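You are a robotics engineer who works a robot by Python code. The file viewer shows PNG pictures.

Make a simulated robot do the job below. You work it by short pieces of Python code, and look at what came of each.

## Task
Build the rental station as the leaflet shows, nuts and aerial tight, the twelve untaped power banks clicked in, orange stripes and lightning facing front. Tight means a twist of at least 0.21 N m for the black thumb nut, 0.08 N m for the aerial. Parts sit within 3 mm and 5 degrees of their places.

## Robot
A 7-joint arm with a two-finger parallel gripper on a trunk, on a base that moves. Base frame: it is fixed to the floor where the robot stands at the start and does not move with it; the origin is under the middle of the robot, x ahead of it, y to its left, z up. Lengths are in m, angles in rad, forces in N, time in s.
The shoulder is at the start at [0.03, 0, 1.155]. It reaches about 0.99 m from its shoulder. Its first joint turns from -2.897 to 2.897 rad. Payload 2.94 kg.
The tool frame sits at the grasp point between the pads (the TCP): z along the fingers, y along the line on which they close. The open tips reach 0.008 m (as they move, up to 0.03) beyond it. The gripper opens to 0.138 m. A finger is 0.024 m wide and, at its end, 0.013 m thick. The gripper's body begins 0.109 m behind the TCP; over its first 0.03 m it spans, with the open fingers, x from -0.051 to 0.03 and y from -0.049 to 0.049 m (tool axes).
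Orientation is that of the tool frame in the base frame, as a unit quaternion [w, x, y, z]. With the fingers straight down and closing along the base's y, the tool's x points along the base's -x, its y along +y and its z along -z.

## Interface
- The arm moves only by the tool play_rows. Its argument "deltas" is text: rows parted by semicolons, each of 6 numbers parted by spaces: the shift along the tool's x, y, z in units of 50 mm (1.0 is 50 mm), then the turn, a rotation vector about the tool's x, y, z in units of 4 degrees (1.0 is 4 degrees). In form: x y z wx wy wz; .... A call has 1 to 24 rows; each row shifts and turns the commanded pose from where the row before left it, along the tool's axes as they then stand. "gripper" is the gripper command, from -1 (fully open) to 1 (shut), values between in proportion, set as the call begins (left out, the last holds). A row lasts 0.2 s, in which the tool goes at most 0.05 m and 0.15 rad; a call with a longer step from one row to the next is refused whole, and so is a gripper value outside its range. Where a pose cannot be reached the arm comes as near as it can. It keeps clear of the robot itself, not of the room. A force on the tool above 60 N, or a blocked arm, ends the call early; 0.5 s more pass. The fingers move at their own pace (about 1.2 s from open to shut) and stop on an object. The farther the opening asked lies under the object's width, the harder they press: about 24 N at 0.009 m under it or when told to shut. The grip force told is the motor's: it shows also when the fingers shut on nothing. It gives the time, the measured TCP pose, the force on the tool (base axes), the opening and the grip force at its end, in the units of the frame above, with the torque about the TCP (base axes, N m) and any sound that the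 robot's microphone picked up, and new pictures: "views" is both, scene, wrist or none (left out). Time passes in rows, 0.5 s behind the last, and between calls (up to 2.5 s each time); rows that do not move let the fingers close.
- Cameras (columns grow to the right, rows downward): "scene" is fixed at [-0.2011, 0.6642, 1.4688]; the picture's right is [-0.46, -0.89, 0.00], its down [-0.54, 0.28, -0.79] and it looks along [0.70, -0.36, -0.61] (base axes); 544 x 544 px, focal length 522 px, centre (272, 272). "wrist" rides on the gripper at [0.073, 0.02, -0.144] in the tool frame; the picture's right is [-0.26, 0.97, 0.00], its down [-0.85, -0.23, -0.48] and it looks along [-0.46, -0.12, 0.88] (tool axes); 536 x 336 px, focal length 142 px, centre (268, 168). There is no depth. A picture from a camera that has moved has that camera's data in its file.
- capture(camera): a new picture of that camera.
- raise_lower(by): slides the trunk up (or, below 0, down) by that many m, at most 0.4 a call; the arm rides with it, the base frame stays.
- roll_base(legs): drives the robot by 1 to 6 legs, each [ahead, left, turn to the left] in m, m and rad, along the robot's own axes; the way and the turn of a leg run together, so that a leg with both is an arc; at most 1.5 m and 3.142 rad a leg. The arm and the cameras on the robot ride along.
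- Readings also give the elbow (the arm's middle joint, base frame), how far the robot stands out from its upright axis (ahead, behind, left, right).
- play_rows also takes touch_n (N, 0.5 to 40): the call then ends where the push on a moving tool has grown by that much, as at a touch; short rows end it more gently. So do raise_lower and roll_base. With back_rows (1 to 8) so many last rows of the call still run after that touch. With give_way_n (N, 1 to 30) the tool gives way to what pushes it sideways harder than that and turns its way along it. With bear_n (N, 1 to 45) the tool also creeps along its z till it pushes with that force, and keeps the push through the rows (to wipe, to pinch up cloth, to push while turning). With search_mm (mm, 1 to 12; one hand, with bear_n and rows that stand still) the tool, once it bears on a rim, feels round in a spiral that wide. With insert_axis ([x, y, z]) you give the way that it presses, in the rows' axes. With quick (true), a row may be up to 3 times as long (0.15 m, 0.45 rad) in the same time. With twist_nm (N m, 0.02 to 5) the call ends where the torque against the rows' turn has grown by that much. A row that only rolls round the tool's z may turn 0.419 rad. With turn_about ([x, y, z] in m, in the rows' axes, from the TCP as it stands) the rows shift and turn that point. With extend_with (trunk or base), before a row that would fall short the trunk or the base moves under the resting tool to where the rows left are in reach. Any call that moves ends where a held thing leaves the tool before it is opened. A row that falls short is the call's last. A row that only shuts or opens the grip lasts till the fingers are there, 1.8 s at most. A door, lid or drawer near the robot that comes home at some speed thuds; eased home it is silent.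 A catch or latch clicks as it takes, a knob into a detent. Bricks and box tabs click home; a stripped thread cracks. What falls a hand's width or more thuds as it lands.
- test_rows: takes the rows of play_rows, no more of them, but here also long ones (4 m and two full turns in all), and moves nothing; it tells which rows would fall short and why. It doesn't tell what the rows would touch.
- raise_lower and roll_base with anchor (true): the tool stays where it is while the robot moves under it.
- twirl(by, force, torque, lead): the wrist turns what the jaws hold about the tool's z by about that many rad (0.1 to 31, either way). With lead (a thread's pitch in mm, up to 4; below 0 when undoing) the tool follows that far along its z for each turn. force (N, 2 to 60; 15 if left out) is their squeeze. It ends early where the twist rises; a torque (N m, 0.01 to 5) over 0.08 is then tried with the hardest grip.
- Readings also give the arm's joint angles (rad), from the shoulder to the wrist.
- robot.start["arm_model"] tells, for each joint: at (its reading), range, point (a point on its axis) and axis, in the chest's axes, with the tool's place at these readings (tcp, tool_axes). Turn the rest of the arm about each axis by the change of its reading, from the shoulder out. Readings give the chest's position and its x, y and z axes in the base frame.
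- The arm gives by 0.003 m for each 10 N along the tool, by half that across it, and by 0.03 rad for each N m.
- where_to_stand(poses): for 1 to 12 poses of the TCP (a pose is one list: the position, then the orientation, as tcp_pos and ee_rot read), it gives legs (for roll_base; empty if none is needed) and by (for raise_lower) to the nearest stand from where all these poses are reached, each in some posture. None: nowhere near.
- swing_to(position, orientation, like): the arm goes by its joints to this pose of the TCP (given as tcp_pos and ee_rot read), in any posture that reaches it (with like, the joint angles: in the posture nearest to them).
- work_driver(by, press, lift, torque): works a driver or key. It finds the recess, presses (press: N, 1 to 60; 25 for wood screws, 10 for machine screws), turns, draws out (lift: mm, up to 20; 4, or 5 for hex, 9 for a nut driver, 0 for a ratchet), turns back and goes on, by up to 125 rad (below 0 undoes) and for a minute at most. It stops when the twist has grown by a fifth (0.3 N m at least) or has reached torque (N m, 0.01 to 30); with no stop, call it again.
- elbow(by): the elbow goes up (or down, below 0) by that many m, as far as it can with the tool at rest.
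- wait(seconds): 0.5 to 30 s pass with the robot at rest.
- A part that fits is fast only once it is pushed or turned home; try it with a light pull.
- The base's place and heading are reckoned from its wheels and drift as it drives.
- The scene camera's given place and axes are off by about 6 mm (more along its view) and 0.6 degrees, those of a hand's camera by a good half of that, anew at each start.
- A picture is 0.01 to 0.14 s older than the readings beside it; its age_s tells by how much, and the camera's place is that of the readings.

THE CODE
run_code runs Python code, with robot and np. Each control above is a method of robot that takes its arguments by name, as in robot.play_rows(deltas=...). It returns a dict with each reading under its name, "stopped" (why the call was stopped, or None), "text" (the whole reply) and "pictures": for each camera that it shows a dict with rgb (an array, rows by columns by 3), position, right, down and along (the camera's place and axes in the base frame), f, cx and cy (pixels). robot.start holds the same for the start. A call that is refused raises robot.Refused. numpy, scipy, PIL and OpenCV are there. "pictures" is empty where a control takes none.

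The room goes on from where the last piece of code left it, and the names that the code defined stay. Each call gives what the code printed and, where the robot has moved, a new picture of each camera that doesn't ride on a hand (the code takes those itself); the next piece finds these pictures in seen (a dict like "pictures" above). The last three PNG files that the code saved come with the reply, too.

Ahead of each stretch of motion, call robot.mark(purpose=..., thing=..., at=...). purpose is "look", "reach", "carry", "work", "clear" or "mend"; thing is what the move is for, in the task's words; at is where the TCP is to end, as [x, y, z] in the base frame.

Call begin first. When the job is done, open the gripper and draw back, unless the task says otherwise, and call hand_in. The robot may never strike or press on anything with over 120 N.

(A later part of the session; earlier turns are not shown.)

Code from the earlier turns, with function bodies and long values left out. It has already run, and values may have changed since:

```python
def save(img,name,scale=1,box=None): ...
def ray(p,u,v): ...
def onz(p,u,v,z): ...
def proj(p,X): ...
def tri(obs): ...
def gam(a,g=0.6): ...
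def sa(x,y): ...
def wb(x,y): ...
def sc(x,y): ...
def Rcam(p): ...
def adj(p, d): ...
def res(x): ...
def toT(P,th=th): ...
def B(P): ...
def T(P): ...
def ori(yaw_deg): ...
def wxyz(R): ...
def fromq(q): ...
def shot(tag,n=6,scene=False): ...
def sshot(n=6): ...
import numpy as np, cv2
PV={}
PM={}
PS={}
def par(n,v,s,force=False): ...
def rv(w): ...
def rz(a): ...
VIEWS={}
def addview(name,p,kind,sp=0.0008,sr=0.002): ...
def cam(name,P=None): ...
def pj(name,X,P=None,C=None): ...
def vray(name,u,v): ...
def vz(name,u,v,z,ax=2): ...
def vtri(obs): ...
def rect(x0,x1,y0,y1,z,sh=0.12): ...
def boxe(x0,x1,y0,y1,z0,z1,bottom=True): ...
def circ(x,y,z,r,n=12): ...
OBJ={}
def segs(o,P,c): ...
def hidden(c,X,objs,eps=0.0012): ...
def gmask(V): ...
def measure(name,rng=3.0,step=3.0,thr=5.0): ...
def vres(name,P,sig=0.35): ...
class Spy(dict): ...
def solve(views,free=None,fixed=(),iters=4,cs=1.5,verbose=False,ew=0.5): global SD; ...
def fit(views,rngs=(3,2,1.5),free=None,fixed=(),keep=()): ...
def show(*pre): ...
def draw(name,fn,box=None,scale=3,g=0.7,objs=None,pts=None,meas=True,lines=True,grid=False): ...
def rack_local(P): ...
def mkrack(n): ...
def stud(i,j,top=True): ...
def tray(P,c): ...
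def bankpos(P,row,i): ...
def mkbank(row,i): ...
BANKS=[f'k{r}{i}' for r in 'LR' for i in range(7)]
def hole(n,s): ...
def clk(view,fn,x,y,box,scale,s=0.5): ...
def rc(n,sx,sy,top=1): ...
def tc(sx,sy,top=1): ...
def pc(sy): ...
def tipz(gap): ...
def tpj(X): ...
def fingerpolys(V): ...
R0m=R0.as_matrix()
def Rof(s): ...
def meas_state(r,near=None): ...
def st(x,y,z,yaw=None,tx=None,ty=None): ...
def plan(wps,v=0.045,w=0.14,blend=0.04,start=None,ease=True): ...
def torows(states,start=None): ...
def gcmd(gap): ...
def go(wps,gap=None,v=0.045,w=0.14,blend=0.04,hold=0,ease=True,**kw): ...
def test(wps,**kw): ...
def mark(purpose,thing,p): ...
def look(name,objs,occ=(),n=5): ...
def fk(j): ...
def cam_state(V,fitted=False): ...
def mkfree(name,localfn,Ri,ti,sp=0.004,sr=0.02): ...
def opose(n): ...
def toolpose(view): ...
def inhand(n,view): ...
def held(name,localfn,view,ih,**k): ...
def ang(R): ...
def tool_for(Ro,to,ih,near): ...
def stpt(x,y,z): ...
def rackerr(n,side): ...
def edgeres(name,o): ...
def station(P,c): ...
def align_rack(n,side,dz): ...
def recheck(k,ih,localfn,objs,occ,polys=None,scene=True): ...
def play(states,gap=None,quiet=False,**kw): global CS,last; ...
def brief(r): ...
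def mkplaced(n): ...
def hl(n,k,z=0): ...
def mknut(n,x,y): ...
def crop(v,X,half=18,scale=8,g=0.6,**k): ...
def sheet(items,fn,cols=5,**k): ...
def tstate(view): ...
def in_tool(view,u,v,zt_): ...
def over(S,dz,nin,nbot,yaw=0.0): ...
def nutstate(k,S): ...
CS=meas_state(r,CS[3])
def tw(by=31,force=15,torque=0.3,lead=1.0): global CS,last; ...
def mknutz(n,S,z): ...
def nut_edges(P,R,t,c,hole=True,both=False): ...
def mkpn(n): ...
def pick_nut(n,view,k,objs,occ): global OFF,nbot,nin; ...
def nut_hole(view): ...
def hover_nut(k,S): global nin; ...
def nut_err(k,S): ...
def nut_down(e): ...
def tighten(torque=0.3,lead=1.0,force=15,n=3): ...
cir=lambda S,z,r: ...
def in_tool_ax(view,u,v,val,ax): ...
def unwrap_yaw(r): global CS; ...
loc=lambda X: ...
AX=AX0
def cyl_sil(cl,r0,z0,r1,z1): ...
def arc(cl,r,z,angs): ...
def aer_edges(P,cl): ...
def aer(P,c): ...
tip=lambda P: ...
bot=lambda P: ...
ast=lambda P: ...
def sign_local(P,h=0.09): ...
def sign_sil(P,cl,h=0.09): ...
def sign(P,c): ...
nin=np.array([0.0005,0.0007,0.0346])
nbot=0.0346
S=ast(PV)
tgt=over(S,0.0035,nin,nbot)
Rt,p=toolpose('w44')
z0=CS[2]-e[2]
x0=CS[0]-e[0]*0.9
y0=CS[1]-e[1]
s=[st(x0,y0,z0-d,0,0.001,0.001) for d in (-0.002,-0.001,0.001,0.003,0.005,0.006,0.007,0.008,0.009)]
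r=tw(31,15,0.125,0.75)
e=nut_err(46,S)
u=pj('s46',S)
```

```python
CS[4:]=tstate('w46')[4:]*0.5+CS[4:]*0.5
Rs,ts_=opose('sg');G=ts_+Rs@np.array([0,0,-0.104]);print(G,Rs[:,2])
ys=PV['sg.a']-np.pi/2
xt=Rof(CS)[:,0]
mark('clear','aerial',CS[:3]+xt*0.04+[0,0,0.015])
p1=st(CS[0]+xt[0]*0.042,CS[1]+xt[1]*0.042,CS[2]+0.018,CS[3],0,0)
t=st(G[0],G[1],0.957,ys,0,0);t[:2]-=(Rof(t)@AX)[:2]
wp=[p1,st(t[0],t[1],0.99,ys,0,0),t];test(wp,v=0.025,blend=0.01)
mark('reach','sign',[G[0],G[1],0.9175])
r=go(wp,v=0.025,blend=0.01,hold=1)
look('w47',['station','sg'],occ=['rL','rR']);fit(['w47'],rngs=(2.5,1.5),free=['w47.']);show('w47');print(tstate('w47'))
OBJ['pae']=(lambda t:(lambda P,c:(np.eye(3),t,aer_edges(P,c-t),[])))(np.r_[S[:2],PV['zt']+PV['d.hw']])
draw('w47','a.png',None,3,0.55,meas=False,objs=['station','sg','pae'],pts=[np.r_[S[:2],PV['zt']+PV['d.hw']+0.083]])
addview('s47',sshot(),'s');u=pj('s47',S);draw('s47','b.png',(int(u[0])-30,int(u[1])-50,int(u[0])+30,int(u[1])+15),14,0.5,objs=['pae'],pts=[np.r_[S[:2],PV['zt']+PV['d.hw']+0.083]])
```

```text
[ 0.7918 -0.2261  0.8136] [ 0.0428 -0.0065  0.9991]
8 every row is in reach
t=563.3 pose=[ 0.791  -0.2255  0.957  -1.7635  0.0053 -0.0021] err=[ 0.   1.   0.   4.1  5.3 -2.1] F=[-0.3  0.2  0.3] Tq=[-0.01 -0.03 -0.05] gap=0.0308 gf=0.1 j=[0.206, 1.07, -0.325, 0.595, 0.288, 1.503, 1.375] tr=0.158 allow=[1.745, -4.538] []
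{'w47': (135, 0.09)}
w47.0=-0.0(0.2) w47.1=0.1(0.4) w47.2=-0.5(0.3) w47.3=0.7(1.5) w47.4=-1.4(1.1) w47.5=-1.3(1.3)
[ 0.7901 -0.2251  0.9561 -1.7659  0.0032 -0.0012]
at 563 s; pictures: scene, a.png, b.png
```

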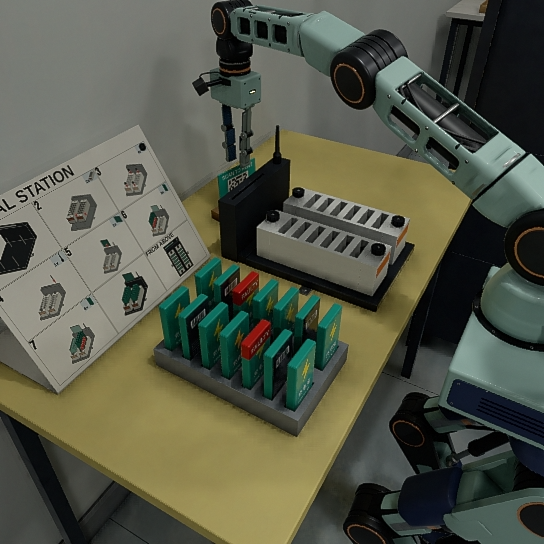

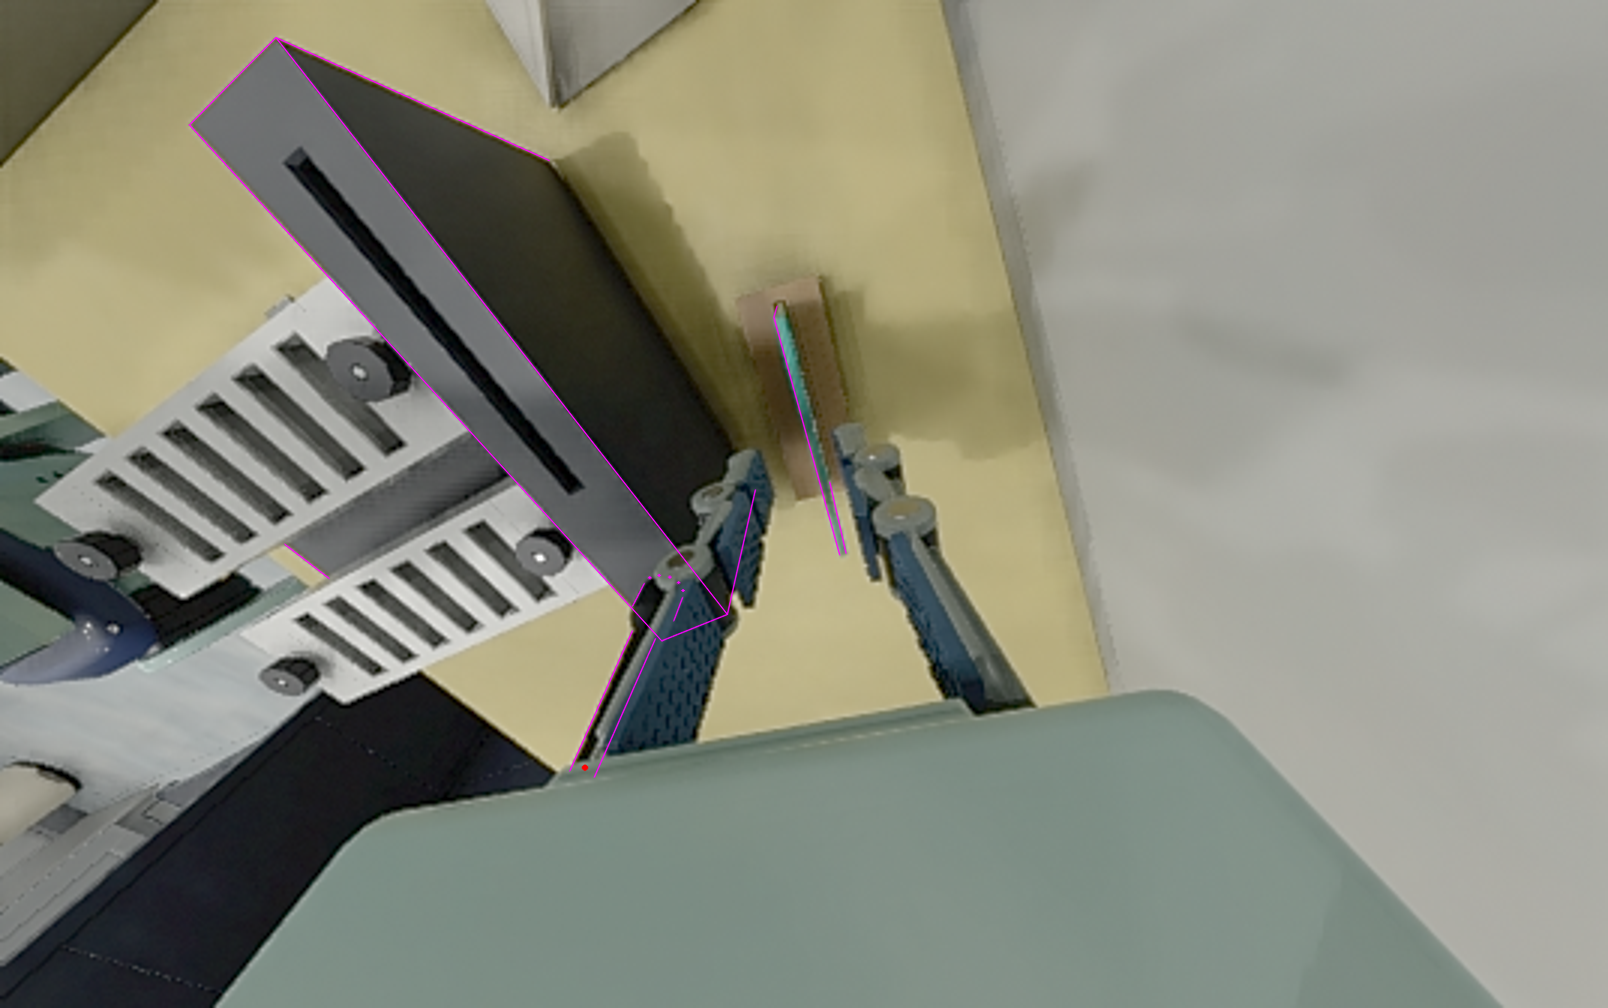

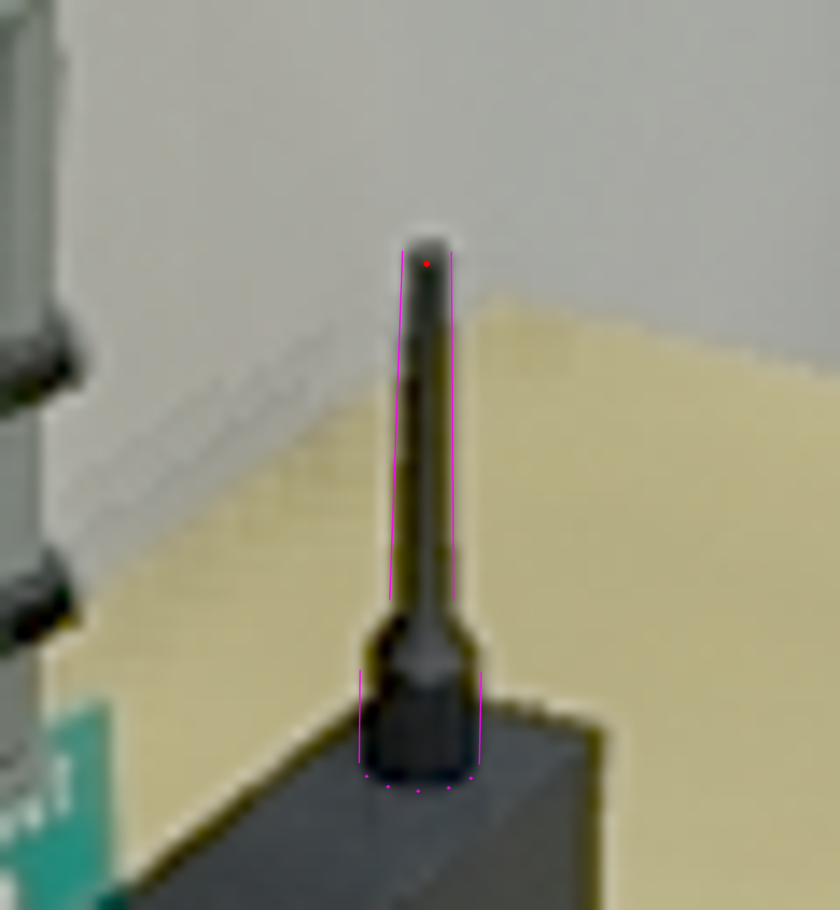

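```python
OFF=CS-tstate('w47');OFF[3:]=0;print(OFF)
t=st(G[0],G[1],0.917,ys-0.002,-0.002,0);t[:2]-=(Rof(t)@AX)[:2];t+=OFF*0.7
go([t],v=0.03);play([CS],gap=0.0)
look('w48',['station'],occ=['rL','rR']);fit(['w48'],rngs=(2.5,1.5),free=['w48.']);print(tstate('w48'))
mark('carry','sign',stpt(PV['d.slx'],PV['d.sly'],0.23))
r=robot.raise_lower(by=0.08);last=r;CS[2]+=0.08;brief(r)
addview('s49',sshot(),'s');draw('s49','b.png',(190,90,310,230),7,0.6,lines=False)
look('w49',['station'],occ=['rL','rR']);fit(['w49'],rngs=(2.5,1.5),free=['w49.']);print(tstate('w49'))
draw('w49','a.png',(200,60,340,240),6,0.6,lines=False,meas=False)
```

```text
[ 0.001  -0.0015  0.0009  0.      0.      0.    ]
t=564.0 pose=[ 0.7912 -0.2258  0.9164 -1.7663  0.0052 -0.0021] err=[-0.5  1.9 -1.2  3.3  7.2 -2.1] F=[0.3 0.9 0.3] Tq=[0.   0.   0.02] gap=0.0308 gf=0.0 j=[0.197, 1.087, -0.319, 0.677, 0.29, 1.407, 1.363] tr=0.158 allow=[1.745, -4.538] []
t=564.8 pose=[ 0.7911 -0.2257  0.9167 -1.7663  0.0052 -0.0021] err=[-0.6  1.9 -0.9  3.3  7.2 -2.1] F=[ 0.7 -0.1 -0.3] Tq=[ 0.02  0.01 -0.03] gap=0.004 gf=21.2 j=[0.197, 1.086, -0.319, 0.679, 0.29, 1.405, 1.363] tr=0.158 allow=[1.745, -4.538] ['mean force: [0.21, -0.15, -0.05]']
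{'w48': (94, 0.08)}
[ 0.7906 -0.2259  0.9165 -1.7662  0.0035 -0.0007]
t=566.3 pose=[ 0.7921 -0.2259  0.9966 -1.7663  0.0052 -0.0021] err=[ 0.4  1.8 -1.   3.3  7.2 -2.1] F=[-0.1 -0.1  0. ] Tq=[ 0.04 -0.06 -0.02] gap=0.004 gf=21.7 j=[0.194, 1.086, -0.33, 0.681, 0.298, 1.405, 1.361] tr=0.078 allow=None []
{'w49': (100, 0.12)}
[ 0.7913 -0.226   0.9966 -1.7641  0.0023 -0.0017]
at 566 s; pictures: scene, b.png, a.png
```

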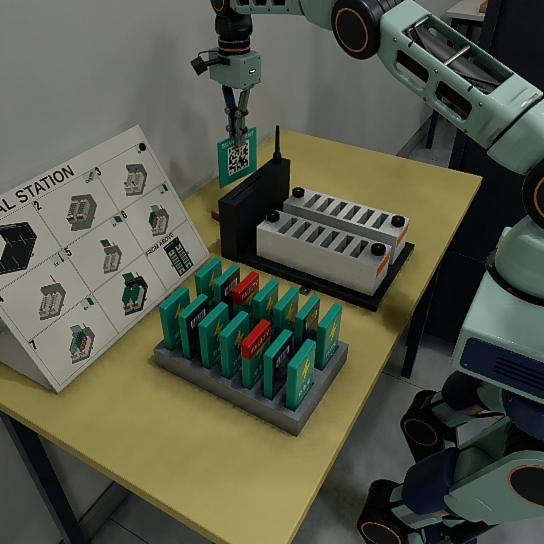

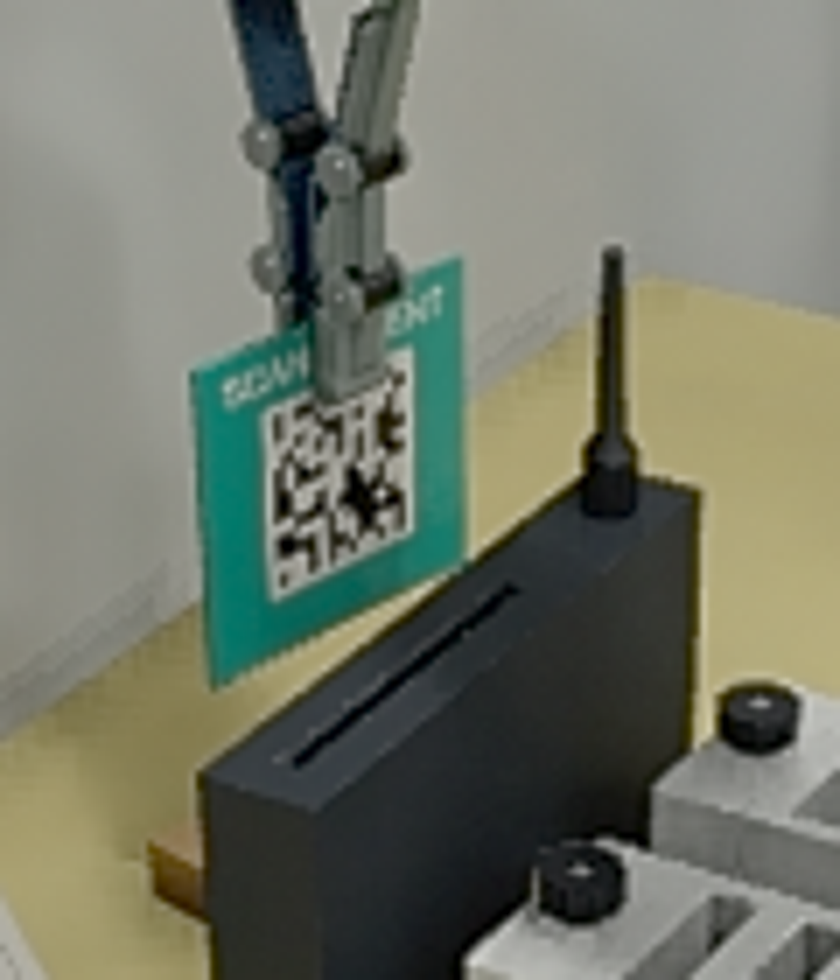

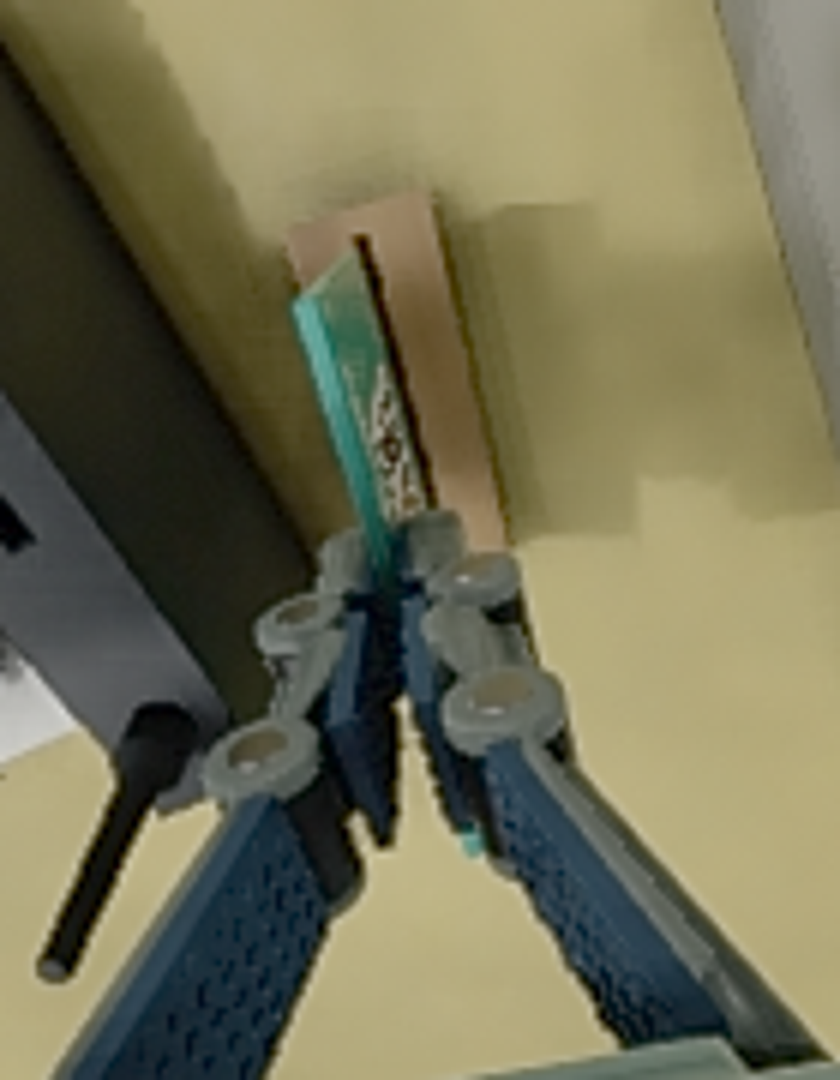

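```python
PV['d.gt']=PM['d.gt']=0.002;PS['d.gt']=0.0001;PV['d.gl']=PM['d.gl']=0.0597;par('d.gh',0.11,0.01)
def mksign(name,Ri,ti,sp=0.002,sr=0.01):
    for i in range(6): par(f'{name}.{i}',0,sp if i<3 else sr,True)
    def f(P,c):
        d=[P[f'{name}.{i}'] for i in range(6)];R=rv(d[3:])@Ri;t=ti+d[:3];cl=R.T@(c-t);l,t_,h=P['d.gl'],P['d.gt'],P['d.gh'];A=lambda *a:np.array(a);sx=np.sign(cl[0])
        e,b=sign_sil(P,cl,h);e.append((A(sx*t_,-l,-h),A(sx*t_,l,-h)))
        if abs(cl[0])<0.05: e.append((A(sx*t_,-l,0),A(sx*t_,l,0)));e.append((A(-t_,l,0),A(t_,l,0)))
        return R,t,e,b
    OBJ[name]=f
Rt,p=toolpose('w49');Ri=Rt@R0m.T@rz(np.pi/2);mksign('g49',Ri,p+Rt@np.array([0.0005,0.0007,-0.001]))
def sc_(n,sy,bot,sx): 
    def f(P):
        R,t,_,_=OBJ[n](P,np.zeros(3));return R@np.array([sx*P['d.gt'],sy*P['d.gl'],-bot*P['d.gh']])+t
    return f
VIEWS['s49']['objs']=['g49'];VIEWS['s49']['polys']=[[(226,90),(250,90),(250,148),(226,148)]]
clk('s49',sc_('g49',1,1,-1),219,689,(190,90),7,0.7);clk('s49',sc_('g49',-1,0,-1),463,256,(190,90),7,0.7);clk('s49',sc_('g49',1,0,1),190,370,(190,90),7,0.7)
clk('w49',sc_('g49',1,0,-1),293,303,(200,60),6,0.5);clk('w49',sc_('g49',1,1,1),358,247,(200,60),6,0.7);clk('w49',sc_('g49',-1,0,0),475,854,(200,60),6,0.7)
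solve(['s49','w49'],free=['g49.','d.gh'])
VIEWS['w49']['objs']=['station','g49'];fit(['s49','w49'],rngs=(1.5,1.5),free=['g49.','d.gh','d.gl','w49.']);show('g49','d.g')
ihs=inhand('g49','w49');print(ihs[1],ang(R0m@ihs[0]))
draw('s49','b.png',(190,90,310,230),7,0.6);draw('w49','a.png',(200,60,340,240),6,0.6)
```

```text
{'s49': (48, 0.1), 'w49': (139, 0.12)}
d.gl=59.6(0.4) d.gt=2.0(0.0) d.gh=108.8(0.9) g49.0=-0.6(0.3) g49.1=-0.5(0.6) g49.2=-1.3(0.7) g49.3=-5.1(5.5) g49.4=-5.4(3.5) g49.5=2.5(5.2)
[-0.0001  0.0004  0.0001] [ 1.5738  0.0066 -0.0041]
at 566 s; pictures: b.png, a.png
```

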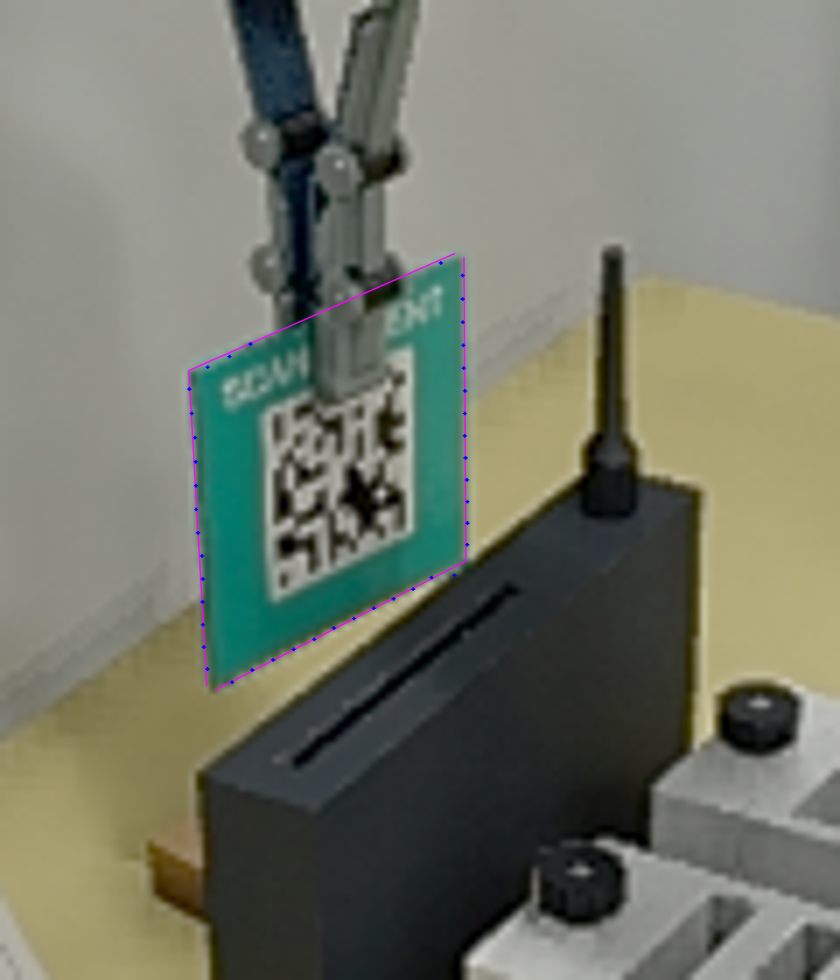

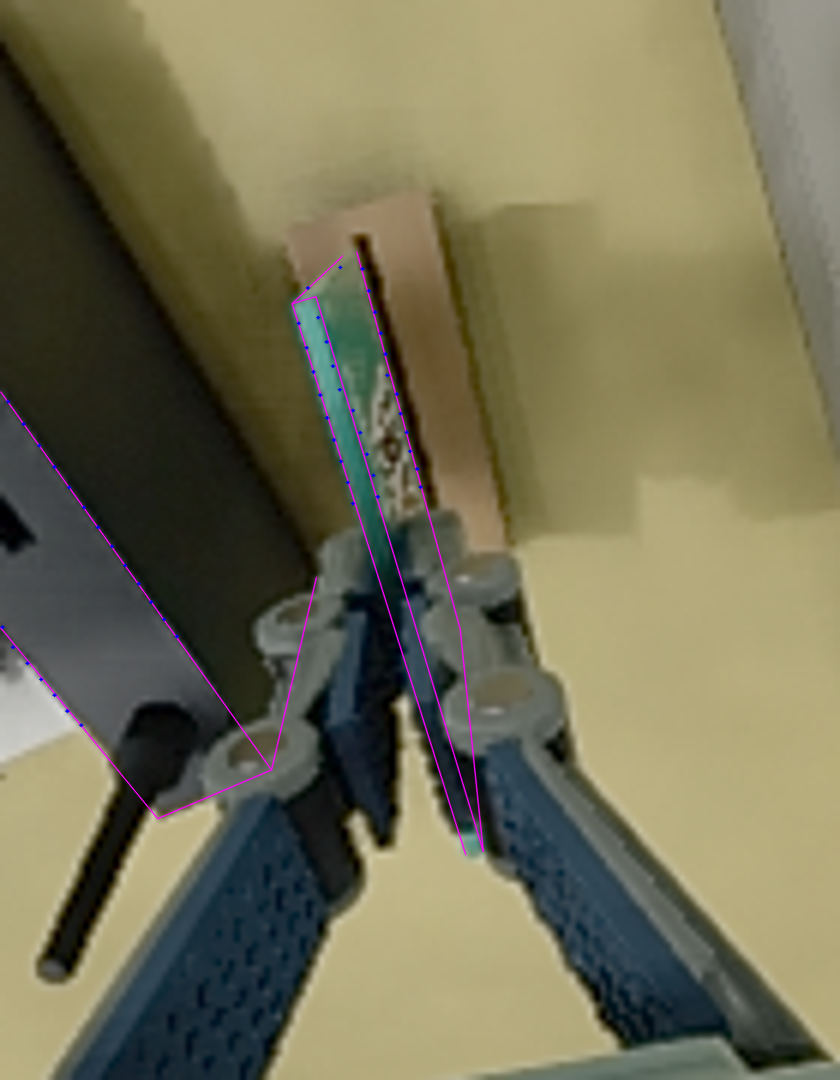

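```python
OFF=CS-tstate('w49');print(OFF)
tgt=tool_for(rz(PV['st.a']),stpt(0.1849,0.0346,PV['d.hw']+PV['d.gh']+0.004),ihs,CS[3]);print(tgt)
tgt[3]-=0.003;tgt[4:]*=0.6
mark('carry','sign',tgt-[0,0,0.022,0,0,0])
wp=[np.r_[0.772,-0.14,1.068,tgt[3:]],np.r_[tgt[:2],1.07,tgt[3:]],tgt];test(wp,blend=0.02)
r=go(wp,blend=0.02,v=0.04,hold=1)
def signcheck(k,ih):
    look(f'w{k}',['station','rL','rR','tray',f'g{k}'],occ=BANKS);Rt,p=toolpose(f'w{k}');mksign(f'g{k}',Rt@ih[0],p+Rt@ih[1],0.001,0.004)
    addview(f's{k}',sshot(),'s');V=VIEWS[f's{k}'];V['objs']=[f'g{k}'];V['occ']=['station'];u=pj(f's{k}',p+[0,0,-0.03]);V['polys']=[[(u[0]-14,0),(u[0]+14,0),(u[0]+14,u[1]+5),(u[0]-14,u[1]+5)]]
    fit([f'w{k}',f's{k}'],rngs=(2,1.5),free=[f'w{k}.',f'g{k}.']);show(f'w{k}.',f'g{k}.')
    R,t=opose(f'g{k}');E=[loc(R@np.array([0,s_*PV['d.gl'],-PV['d.gh']])+t)-[0.1849,0.0346+s_*PV['d.gl'],PV['d.hw']] for s_ in (1,-1)]
    print('bottom corners - slot',E[0]*1000,E[1]*1000,ang(R),tstate(f'w{k}'));return E
E=signcheck(50,ihs)
sl=[stpt(0.1849+a*0.0043,0.0346+b*0.0624,PV['d.hw']) for a in (-1,1) for b in (-1,1)]
draw('w50','a.png',(220,80,310,210),9,0.45,pts=sl,meas=False);draw('s50','b.png',(200,90,310,210),8,0.5,pts=sl,meas=False)
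draw('w47','c.png',(80,35,210,180),8,0.5,pts=sl,meas=False,lines=False)
```

```text
[ 0.0006 -0.0017  0.0011 -0.005  -0.0045  0.0015]
[ 0.7019 -0.1274  1.0547 -1.5635  0.004   0.0066]
6 every row is in reach
t=568.0 pose=[ 0.7014 -0.127   1.0539 -1.5652 -0.0029  0.0053] err=[-0.5  0.4 -0.8  1.3 -5.3  1.3] F=[ 0.2 -0.  -0.9] Tq=[-0.02  0.01  0.02] gap=0.004 gf=21.4 j=[-0.031, 0.637, -0.332, 1.349, 0.208, 1.194, 1.246] tr=0.078 allow=[2.094, -4.887] []
{'w50': (587, 0.13), 's50': (41, 0.07)}
w50.0=-1.1(0.3) w50.1=-1.5(0.4) w50.2=-0.1(0.4) w50.3=-0.9(1.0) w50.4=-1.2(1.1) w50.5=-0.8(0.7) g50.0=-0.9(0.3) g50.1=-1.4(0.5) g50.2=0.4(0.5) g50.3=-0.8(3.7) g50.4=2.3(2.7) g50.5=-0.2(3.0)
bottom corners - slot [-1.8922  0.8545  3.0401] [-1.9425  0.8558  3.59  ] [ 0.0099 -0.0046  0.0029] [ 0.7002 -0.1263  1.0535 -1.5645 -0.0008  0.006 ]
at 568 s; pictures: scene, a.png, b.png, c.png
```

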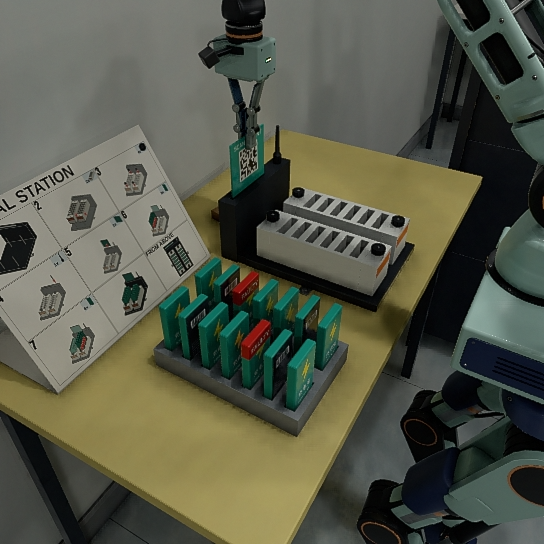

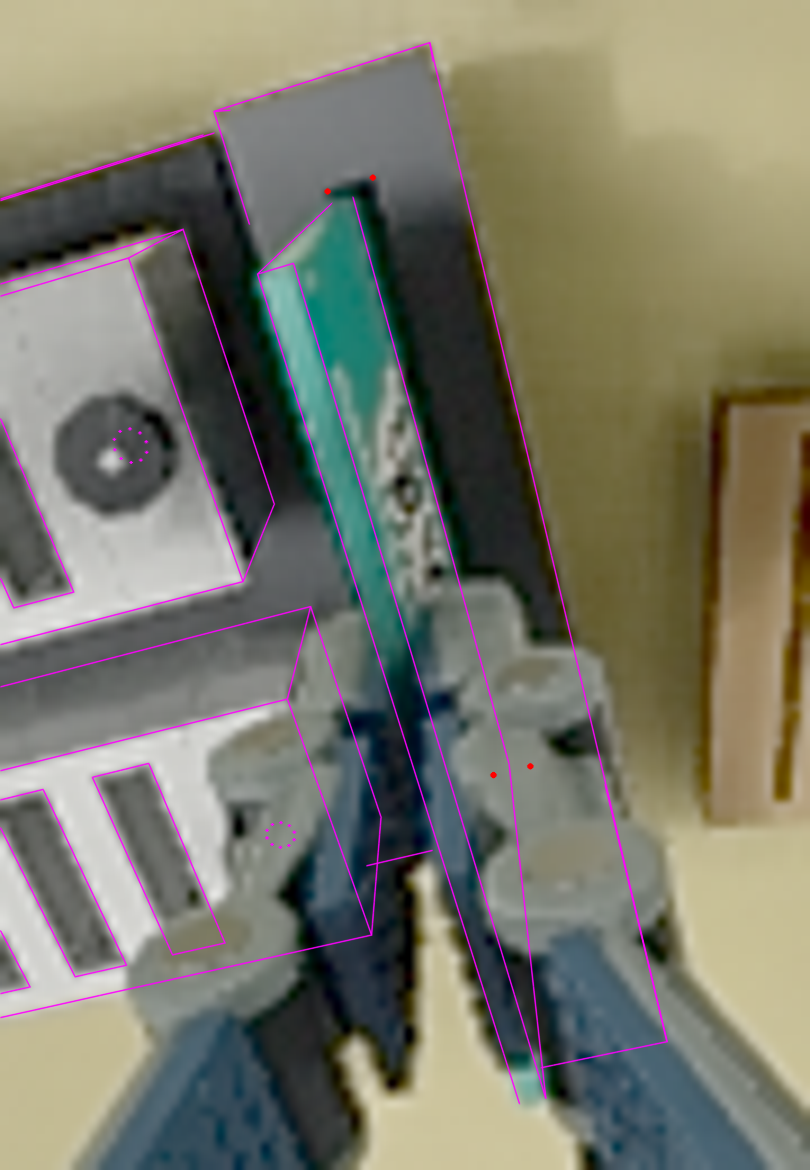

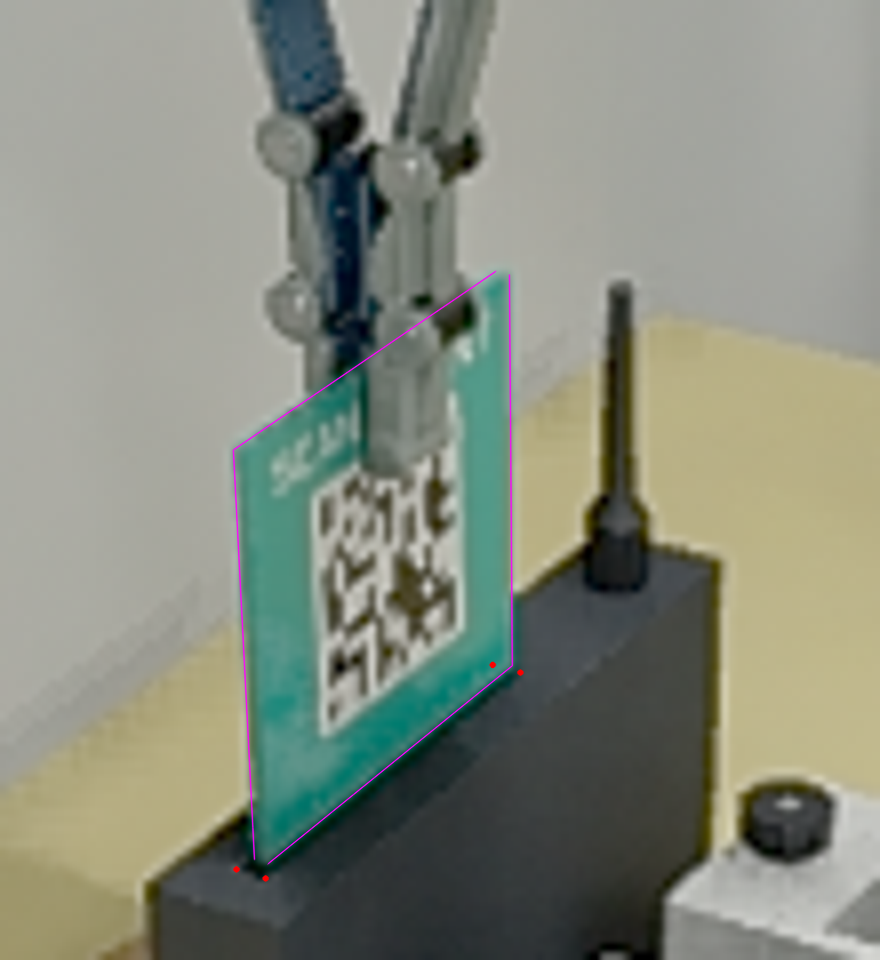

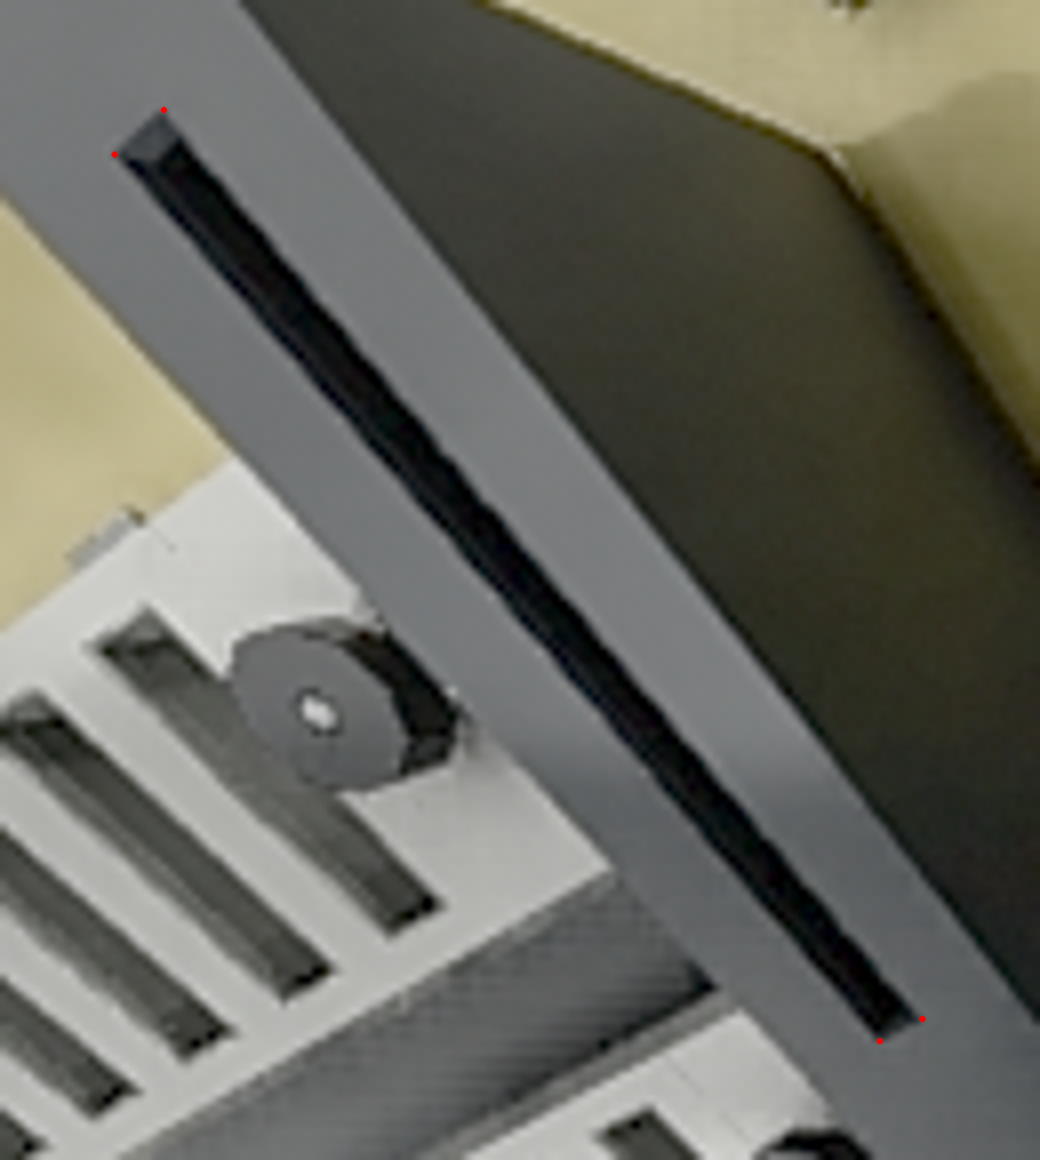

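```python
m=(E[0]+E[1])/2;z0=CS[2]-m[2];x0=CS[0]-m[0]*0.85;y0=CS[1]-m[1]*0.85
s=[st(x0,y0,z0-d) for d in (-0.002,-0.001,0.002,0.005,0.010,0.014,0.017,0.020,0.023,0.026,0.03)]
r=play(s,touch_n=6);E=signcheck(51,inhand('g50','w50'))
draw('w51','a.png',(220,80,310,210),9,0.45,pts=sl,meas=False);draw('s51','b.png',(200,90,310,210),8,0.5,pts=sl,meas=False)
```

```text
t=570.7 pose=[ 0.7036 -0.1276  1.032  -1.5642  0.0043  0.0046] err=[0.  0.5 0.  2.3 1.9 0.7] F=[ 0.5 -0.8  0.5] Tq=[-0.04  0.06  0.  ] gap=0.004 gf=21.9 j=[-0.024, 0.665, -0.323, 1.372, 0.218, 1.147, 1.236] tr=0.078 allow=[2.094, -4.887] ["stopped in row 11: the force on the tool changed by as much as was asked; the commanded pose now lies on the row's line, as far along as the tool got"]
{'w51': (617, 0.13), 's51': (26, 0.17)}
w51.0=0.1(0.3) w51.1=-0.5(0.4) w51.2=0.1(0.4) w51.3=-0.1(0.9) w51.4=-1.2(1.1) w51.5=0.1(0.7) g51.0=0.3(0.3) g51.1=-0.3(0.5) g51.2=0.1(0.8) g51.3=0.1(3.8) g51.4=-0.9(3.7) g51.5=2.9(3.2)
bottom corners - slot [ -0.3606   0.5897 -19.6588] [  0.0561   0.5905 -19.6808] [0.0138 0.0002 0.0015] [ 0.7019 -0.1272  1.0305 -1.5634  0.0038  0.0044]
at 571 s; pictures: scene, a.png, b.png
```

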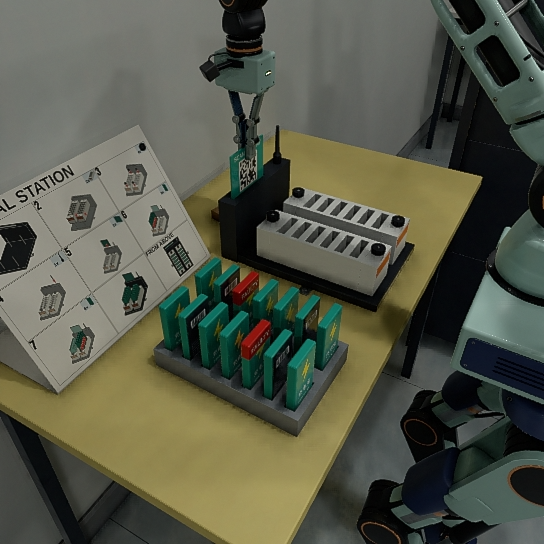

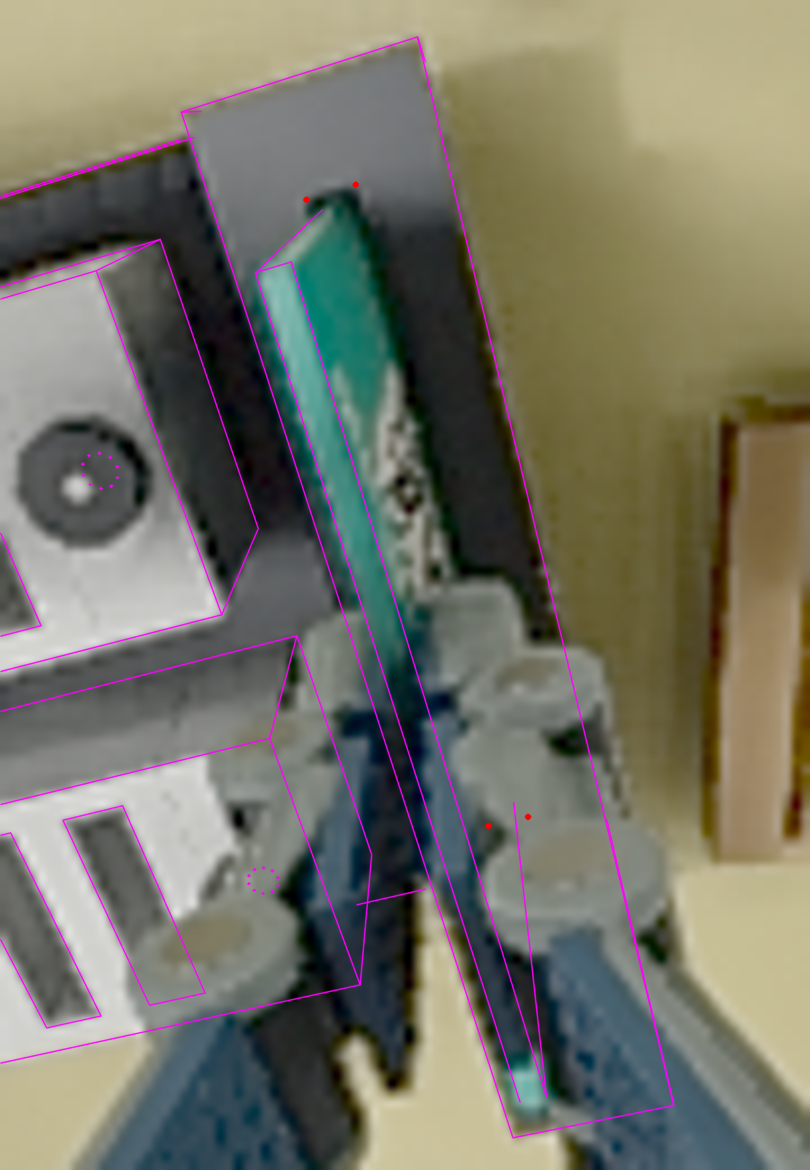

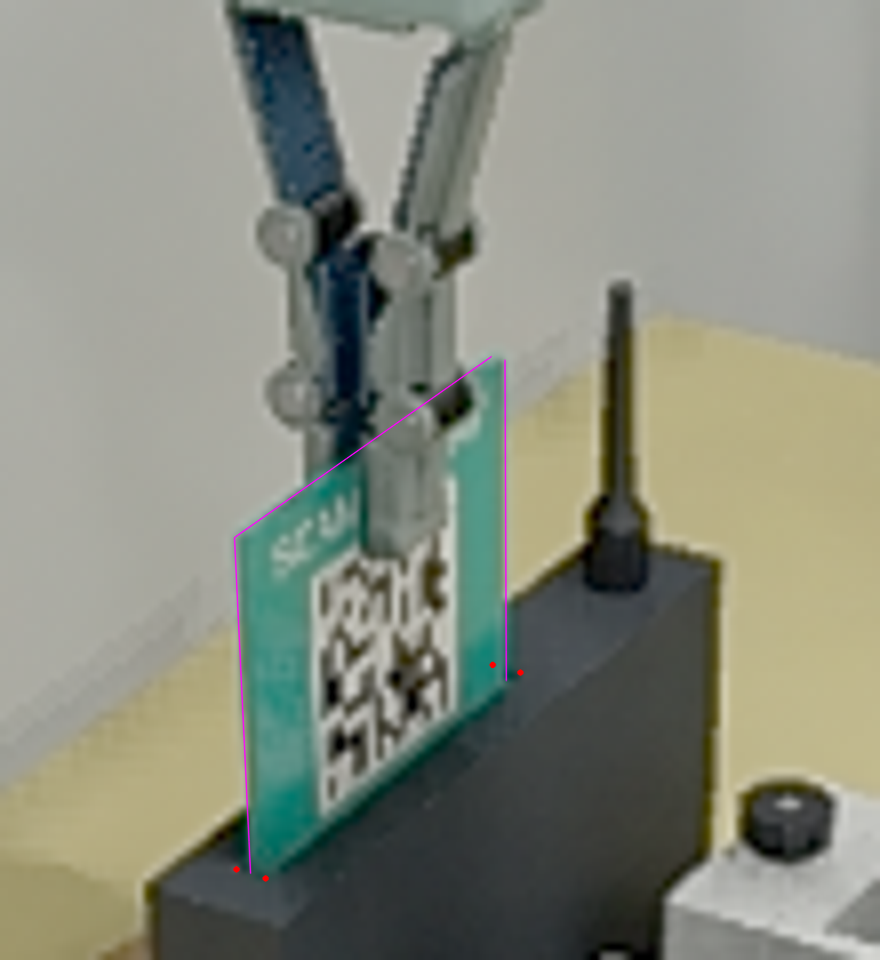

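```python
mark('work','sign',CS)
z0=CS[2];s=[st(CS[0],CS[1],z0-d) for d in (0.002,0.004,0.006,0.008,0.010)]
r=play(s,touch_n=14);print(z0-CS[2]);E=signcheck(52,inhand('g51','w51'))
```

```text
t=572.3 pose=[ 0.7036 -0.1277  1.032  -1.5625  0.0035  0.0019] err=[ 0.1  0.4  0.   4.   1.1 -2. ] F=[-0.4 -0.   2.9] Tq=[ 0.03 -0.04 -0.01] gap=0.004 gf=22.2 j=[-0.024, 0.661, -0.323, 1.375, 0.22, 1.14, 1.234] tr=0.078 allow=[2.094, -4.887] ["stopped in row 5: the force on the tool changed by as much as was asked; the commanded pose now lies on the row's line, as far along as the tool got"]
0.0
{'w52': (618, 0.12), 's52': (26, 0.05)}
w52.0=-1.0(0.3) w52.1=-0.4(0.4) w52.2=-0.5(0.4) w52.3=0.3(0.9) w52.4=-1.0(1.1) w52.5=0.4(0.7) g52.0=-0.5(0.3) g52.1=-0.6(0.5) g52.2=-0.1(0.8) g52.3=-0.3(3.8) g52.4=0.6(3.6) g52.5=1.1(3.2)
bottom corners - slot [  0.33     0.1669 -19.3326] [  0.8214   0.1679 -19.2967] [ 0.0144 -0.0003 -0.0006] [ 0.7021 -0.1273  1.0304 -1.5634  0.004   0.0007]
at 572 s; pictures: scene
```

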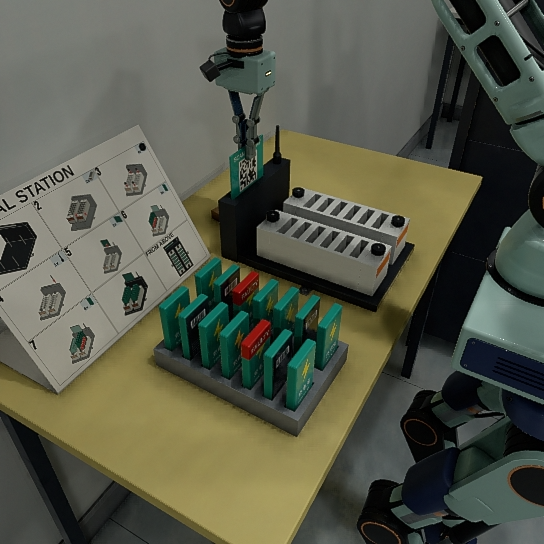

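```python
show('d.k','d.t','tr.','k')
def bank_target(n,yaw0):
    R,t=opose(n);s=st(t[0],t[1],t[2]+0.000,ang(R)[0]+yaw0,0,0);s[:2]-=(Rof(s)@np.array([0,0.0007,0]))[:2];return s
CS[4:]=tstate('w52')[4:]*0.5+CS[4:]*0.5
mark('clear','sign',[CS[0],CS[1],1.075])
r=play([CS],gap=0.02)
g=bank_target('kR6',0);print(g)
r=go([st(CS[0],CS[1],1.072,None,0,0)],v=0.03)
mark('reach','power bank',g)
up=g.copy();up[2]=1.0
r=go([st(0.67,-0.03,1.075,-0.95,0,0),up,g],gap=0.071,blend=0.03)
look('w53',['station','tray','rL']+BANKS,occ=['rR']);fit(['w53'],rngs=(2.5,1.5),free=['w53.']);show('w53');print(tstate('w53'),inhand('kR6','w53')[1])
draw('w53','a.png',None,3,meas=False,objs=['kR6','kR5','tray','rL'])
```

```text
tr.x=507.0(0.0) tr.y=173.0(0.0) tr.a=-8.4(0.0) d.tL=134.7(0.0) d.tW=87.8(0.0) d.tH=39.2(0.0) d.tp=38.0(0.0) d.ty=45.0(0.0) d.kw=28.7(0.0) d.kt=7.0(0.0) d.kz=129.3(0.0) kL0.x=0.1(0.0) kL0.y=0.0(0.0) kL0.a=-8.7(0.0) kL1.x=0.0(0.0) kL1.y=-0.0(0.0) kL1.a=4.2(0.0) kL2.x=0.0(0.0) kL2.y=0.0(0.0) kL2.a=0.0(0.0) kL3.x=0.1(0.0) kL3.y=-0.0(0.0) kL3.a=-7.1(0.0) kL4.x=0.2(0.0) kL4.y=-0.0(0.0) kL4.a=-4.7(0.0) kL5.x=0.1(0.0) kL5.y=-0.1(0.0) kL5.a=-1.3(0.0) kL6.x=0.1(0.0) kL6.y=-0.2(0.0) kL6.a=-2.6(0.0) kR0.x=-0.1(0.0) kR0.y=0.2(0.0) kR0.a=4.5(0.0) kR1.x=0.3(0.0) kR1.y=-0.1(0.0) kR1.a=1.1(0.0) kR2.x=0.1(0.0) kR2.y=-0.1(0.0) kR2.a=4.6(0.0) kR3.x=-0.0(0.0) kR3.y=-0.2(0.0) kR3.a=0.4(0.0) kR4.x=0.0(0.0) kR4.y=0.0(0.0) kR4.a=0.0(0.0) kR5.x=-0.1(0.0) kR5.y=-0.1(0.0) kR5.a=3.3(0.0) kR6.x=0.0(0.0) kR6.y=-0.1(0.0) kR6.a=0.6(0.0)
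t=572.8 pose=[ 0.7017 -0.1264  1.0307 -1.5625  0.      0.    ] err=[-1.8  1.7 -1.3  4.  -3.2 -2.4] F=[-0.5  0.4  1. ] Tq=[-0.03  0.01 -0.02] gap=0.0201 gf=0.0 j=[-0.026, 0.66, -0.323, 1.382, 0.22, 1.136, 1.234] tr=0.078 allow=[2.094, -4.887] ['mean force: [-0.07, -0.07, 0.69]']
[ 0.6205  0.1262  0.9318 -0.0078  0.      0.    ]
t=573.8 pose=[ 0.7029 -0.1268  1.072  -1.5625  0.0035  0.0019] err=[-0.7  1.3  0.   4.   3.5  1.9] F=[ 1.   0.3 -0.7] Tq=[-0.01 -0.    0.03] gap=0.0201 gf=0.1 j=[-0.026, 0.625, -0.333, 1.318, 0.206, 1.234, 1.246] tr=0.078 allow=[2.094, -4.887] []
t=577.0 pose=[ 0.6161  0.1261  0.9284 -0.0024 -0.0014  0.0025] err=[-4.4 -0.1 -3.4  5.3 -1.4  2.5] F=[-0.4  0.5  0.4] Tq=[0.01 0.   0.01] gap=0.0712 gf=0.0 j=[-0.265, 0.613, 0.049, 1.77, -0.038, 0.764, 0.335] tr=0.078 allow=[3.491, -4.189] []
{'w53': (880, 0.21)}
w53.0=0.5(0.1) w53.1=0.0(0.1) w53.2=-0.0(0.1) w53.3=0.3(0.5) w53.4=0.3(0.8) w53.5=-0.6(0.2)
[ 0.6171  0.1254  0.9276 -0.0042 -0.0009  0.0039] [-0.0033  0.0015 -0.0042]
at 577 s; pictures: scene, a.png
```

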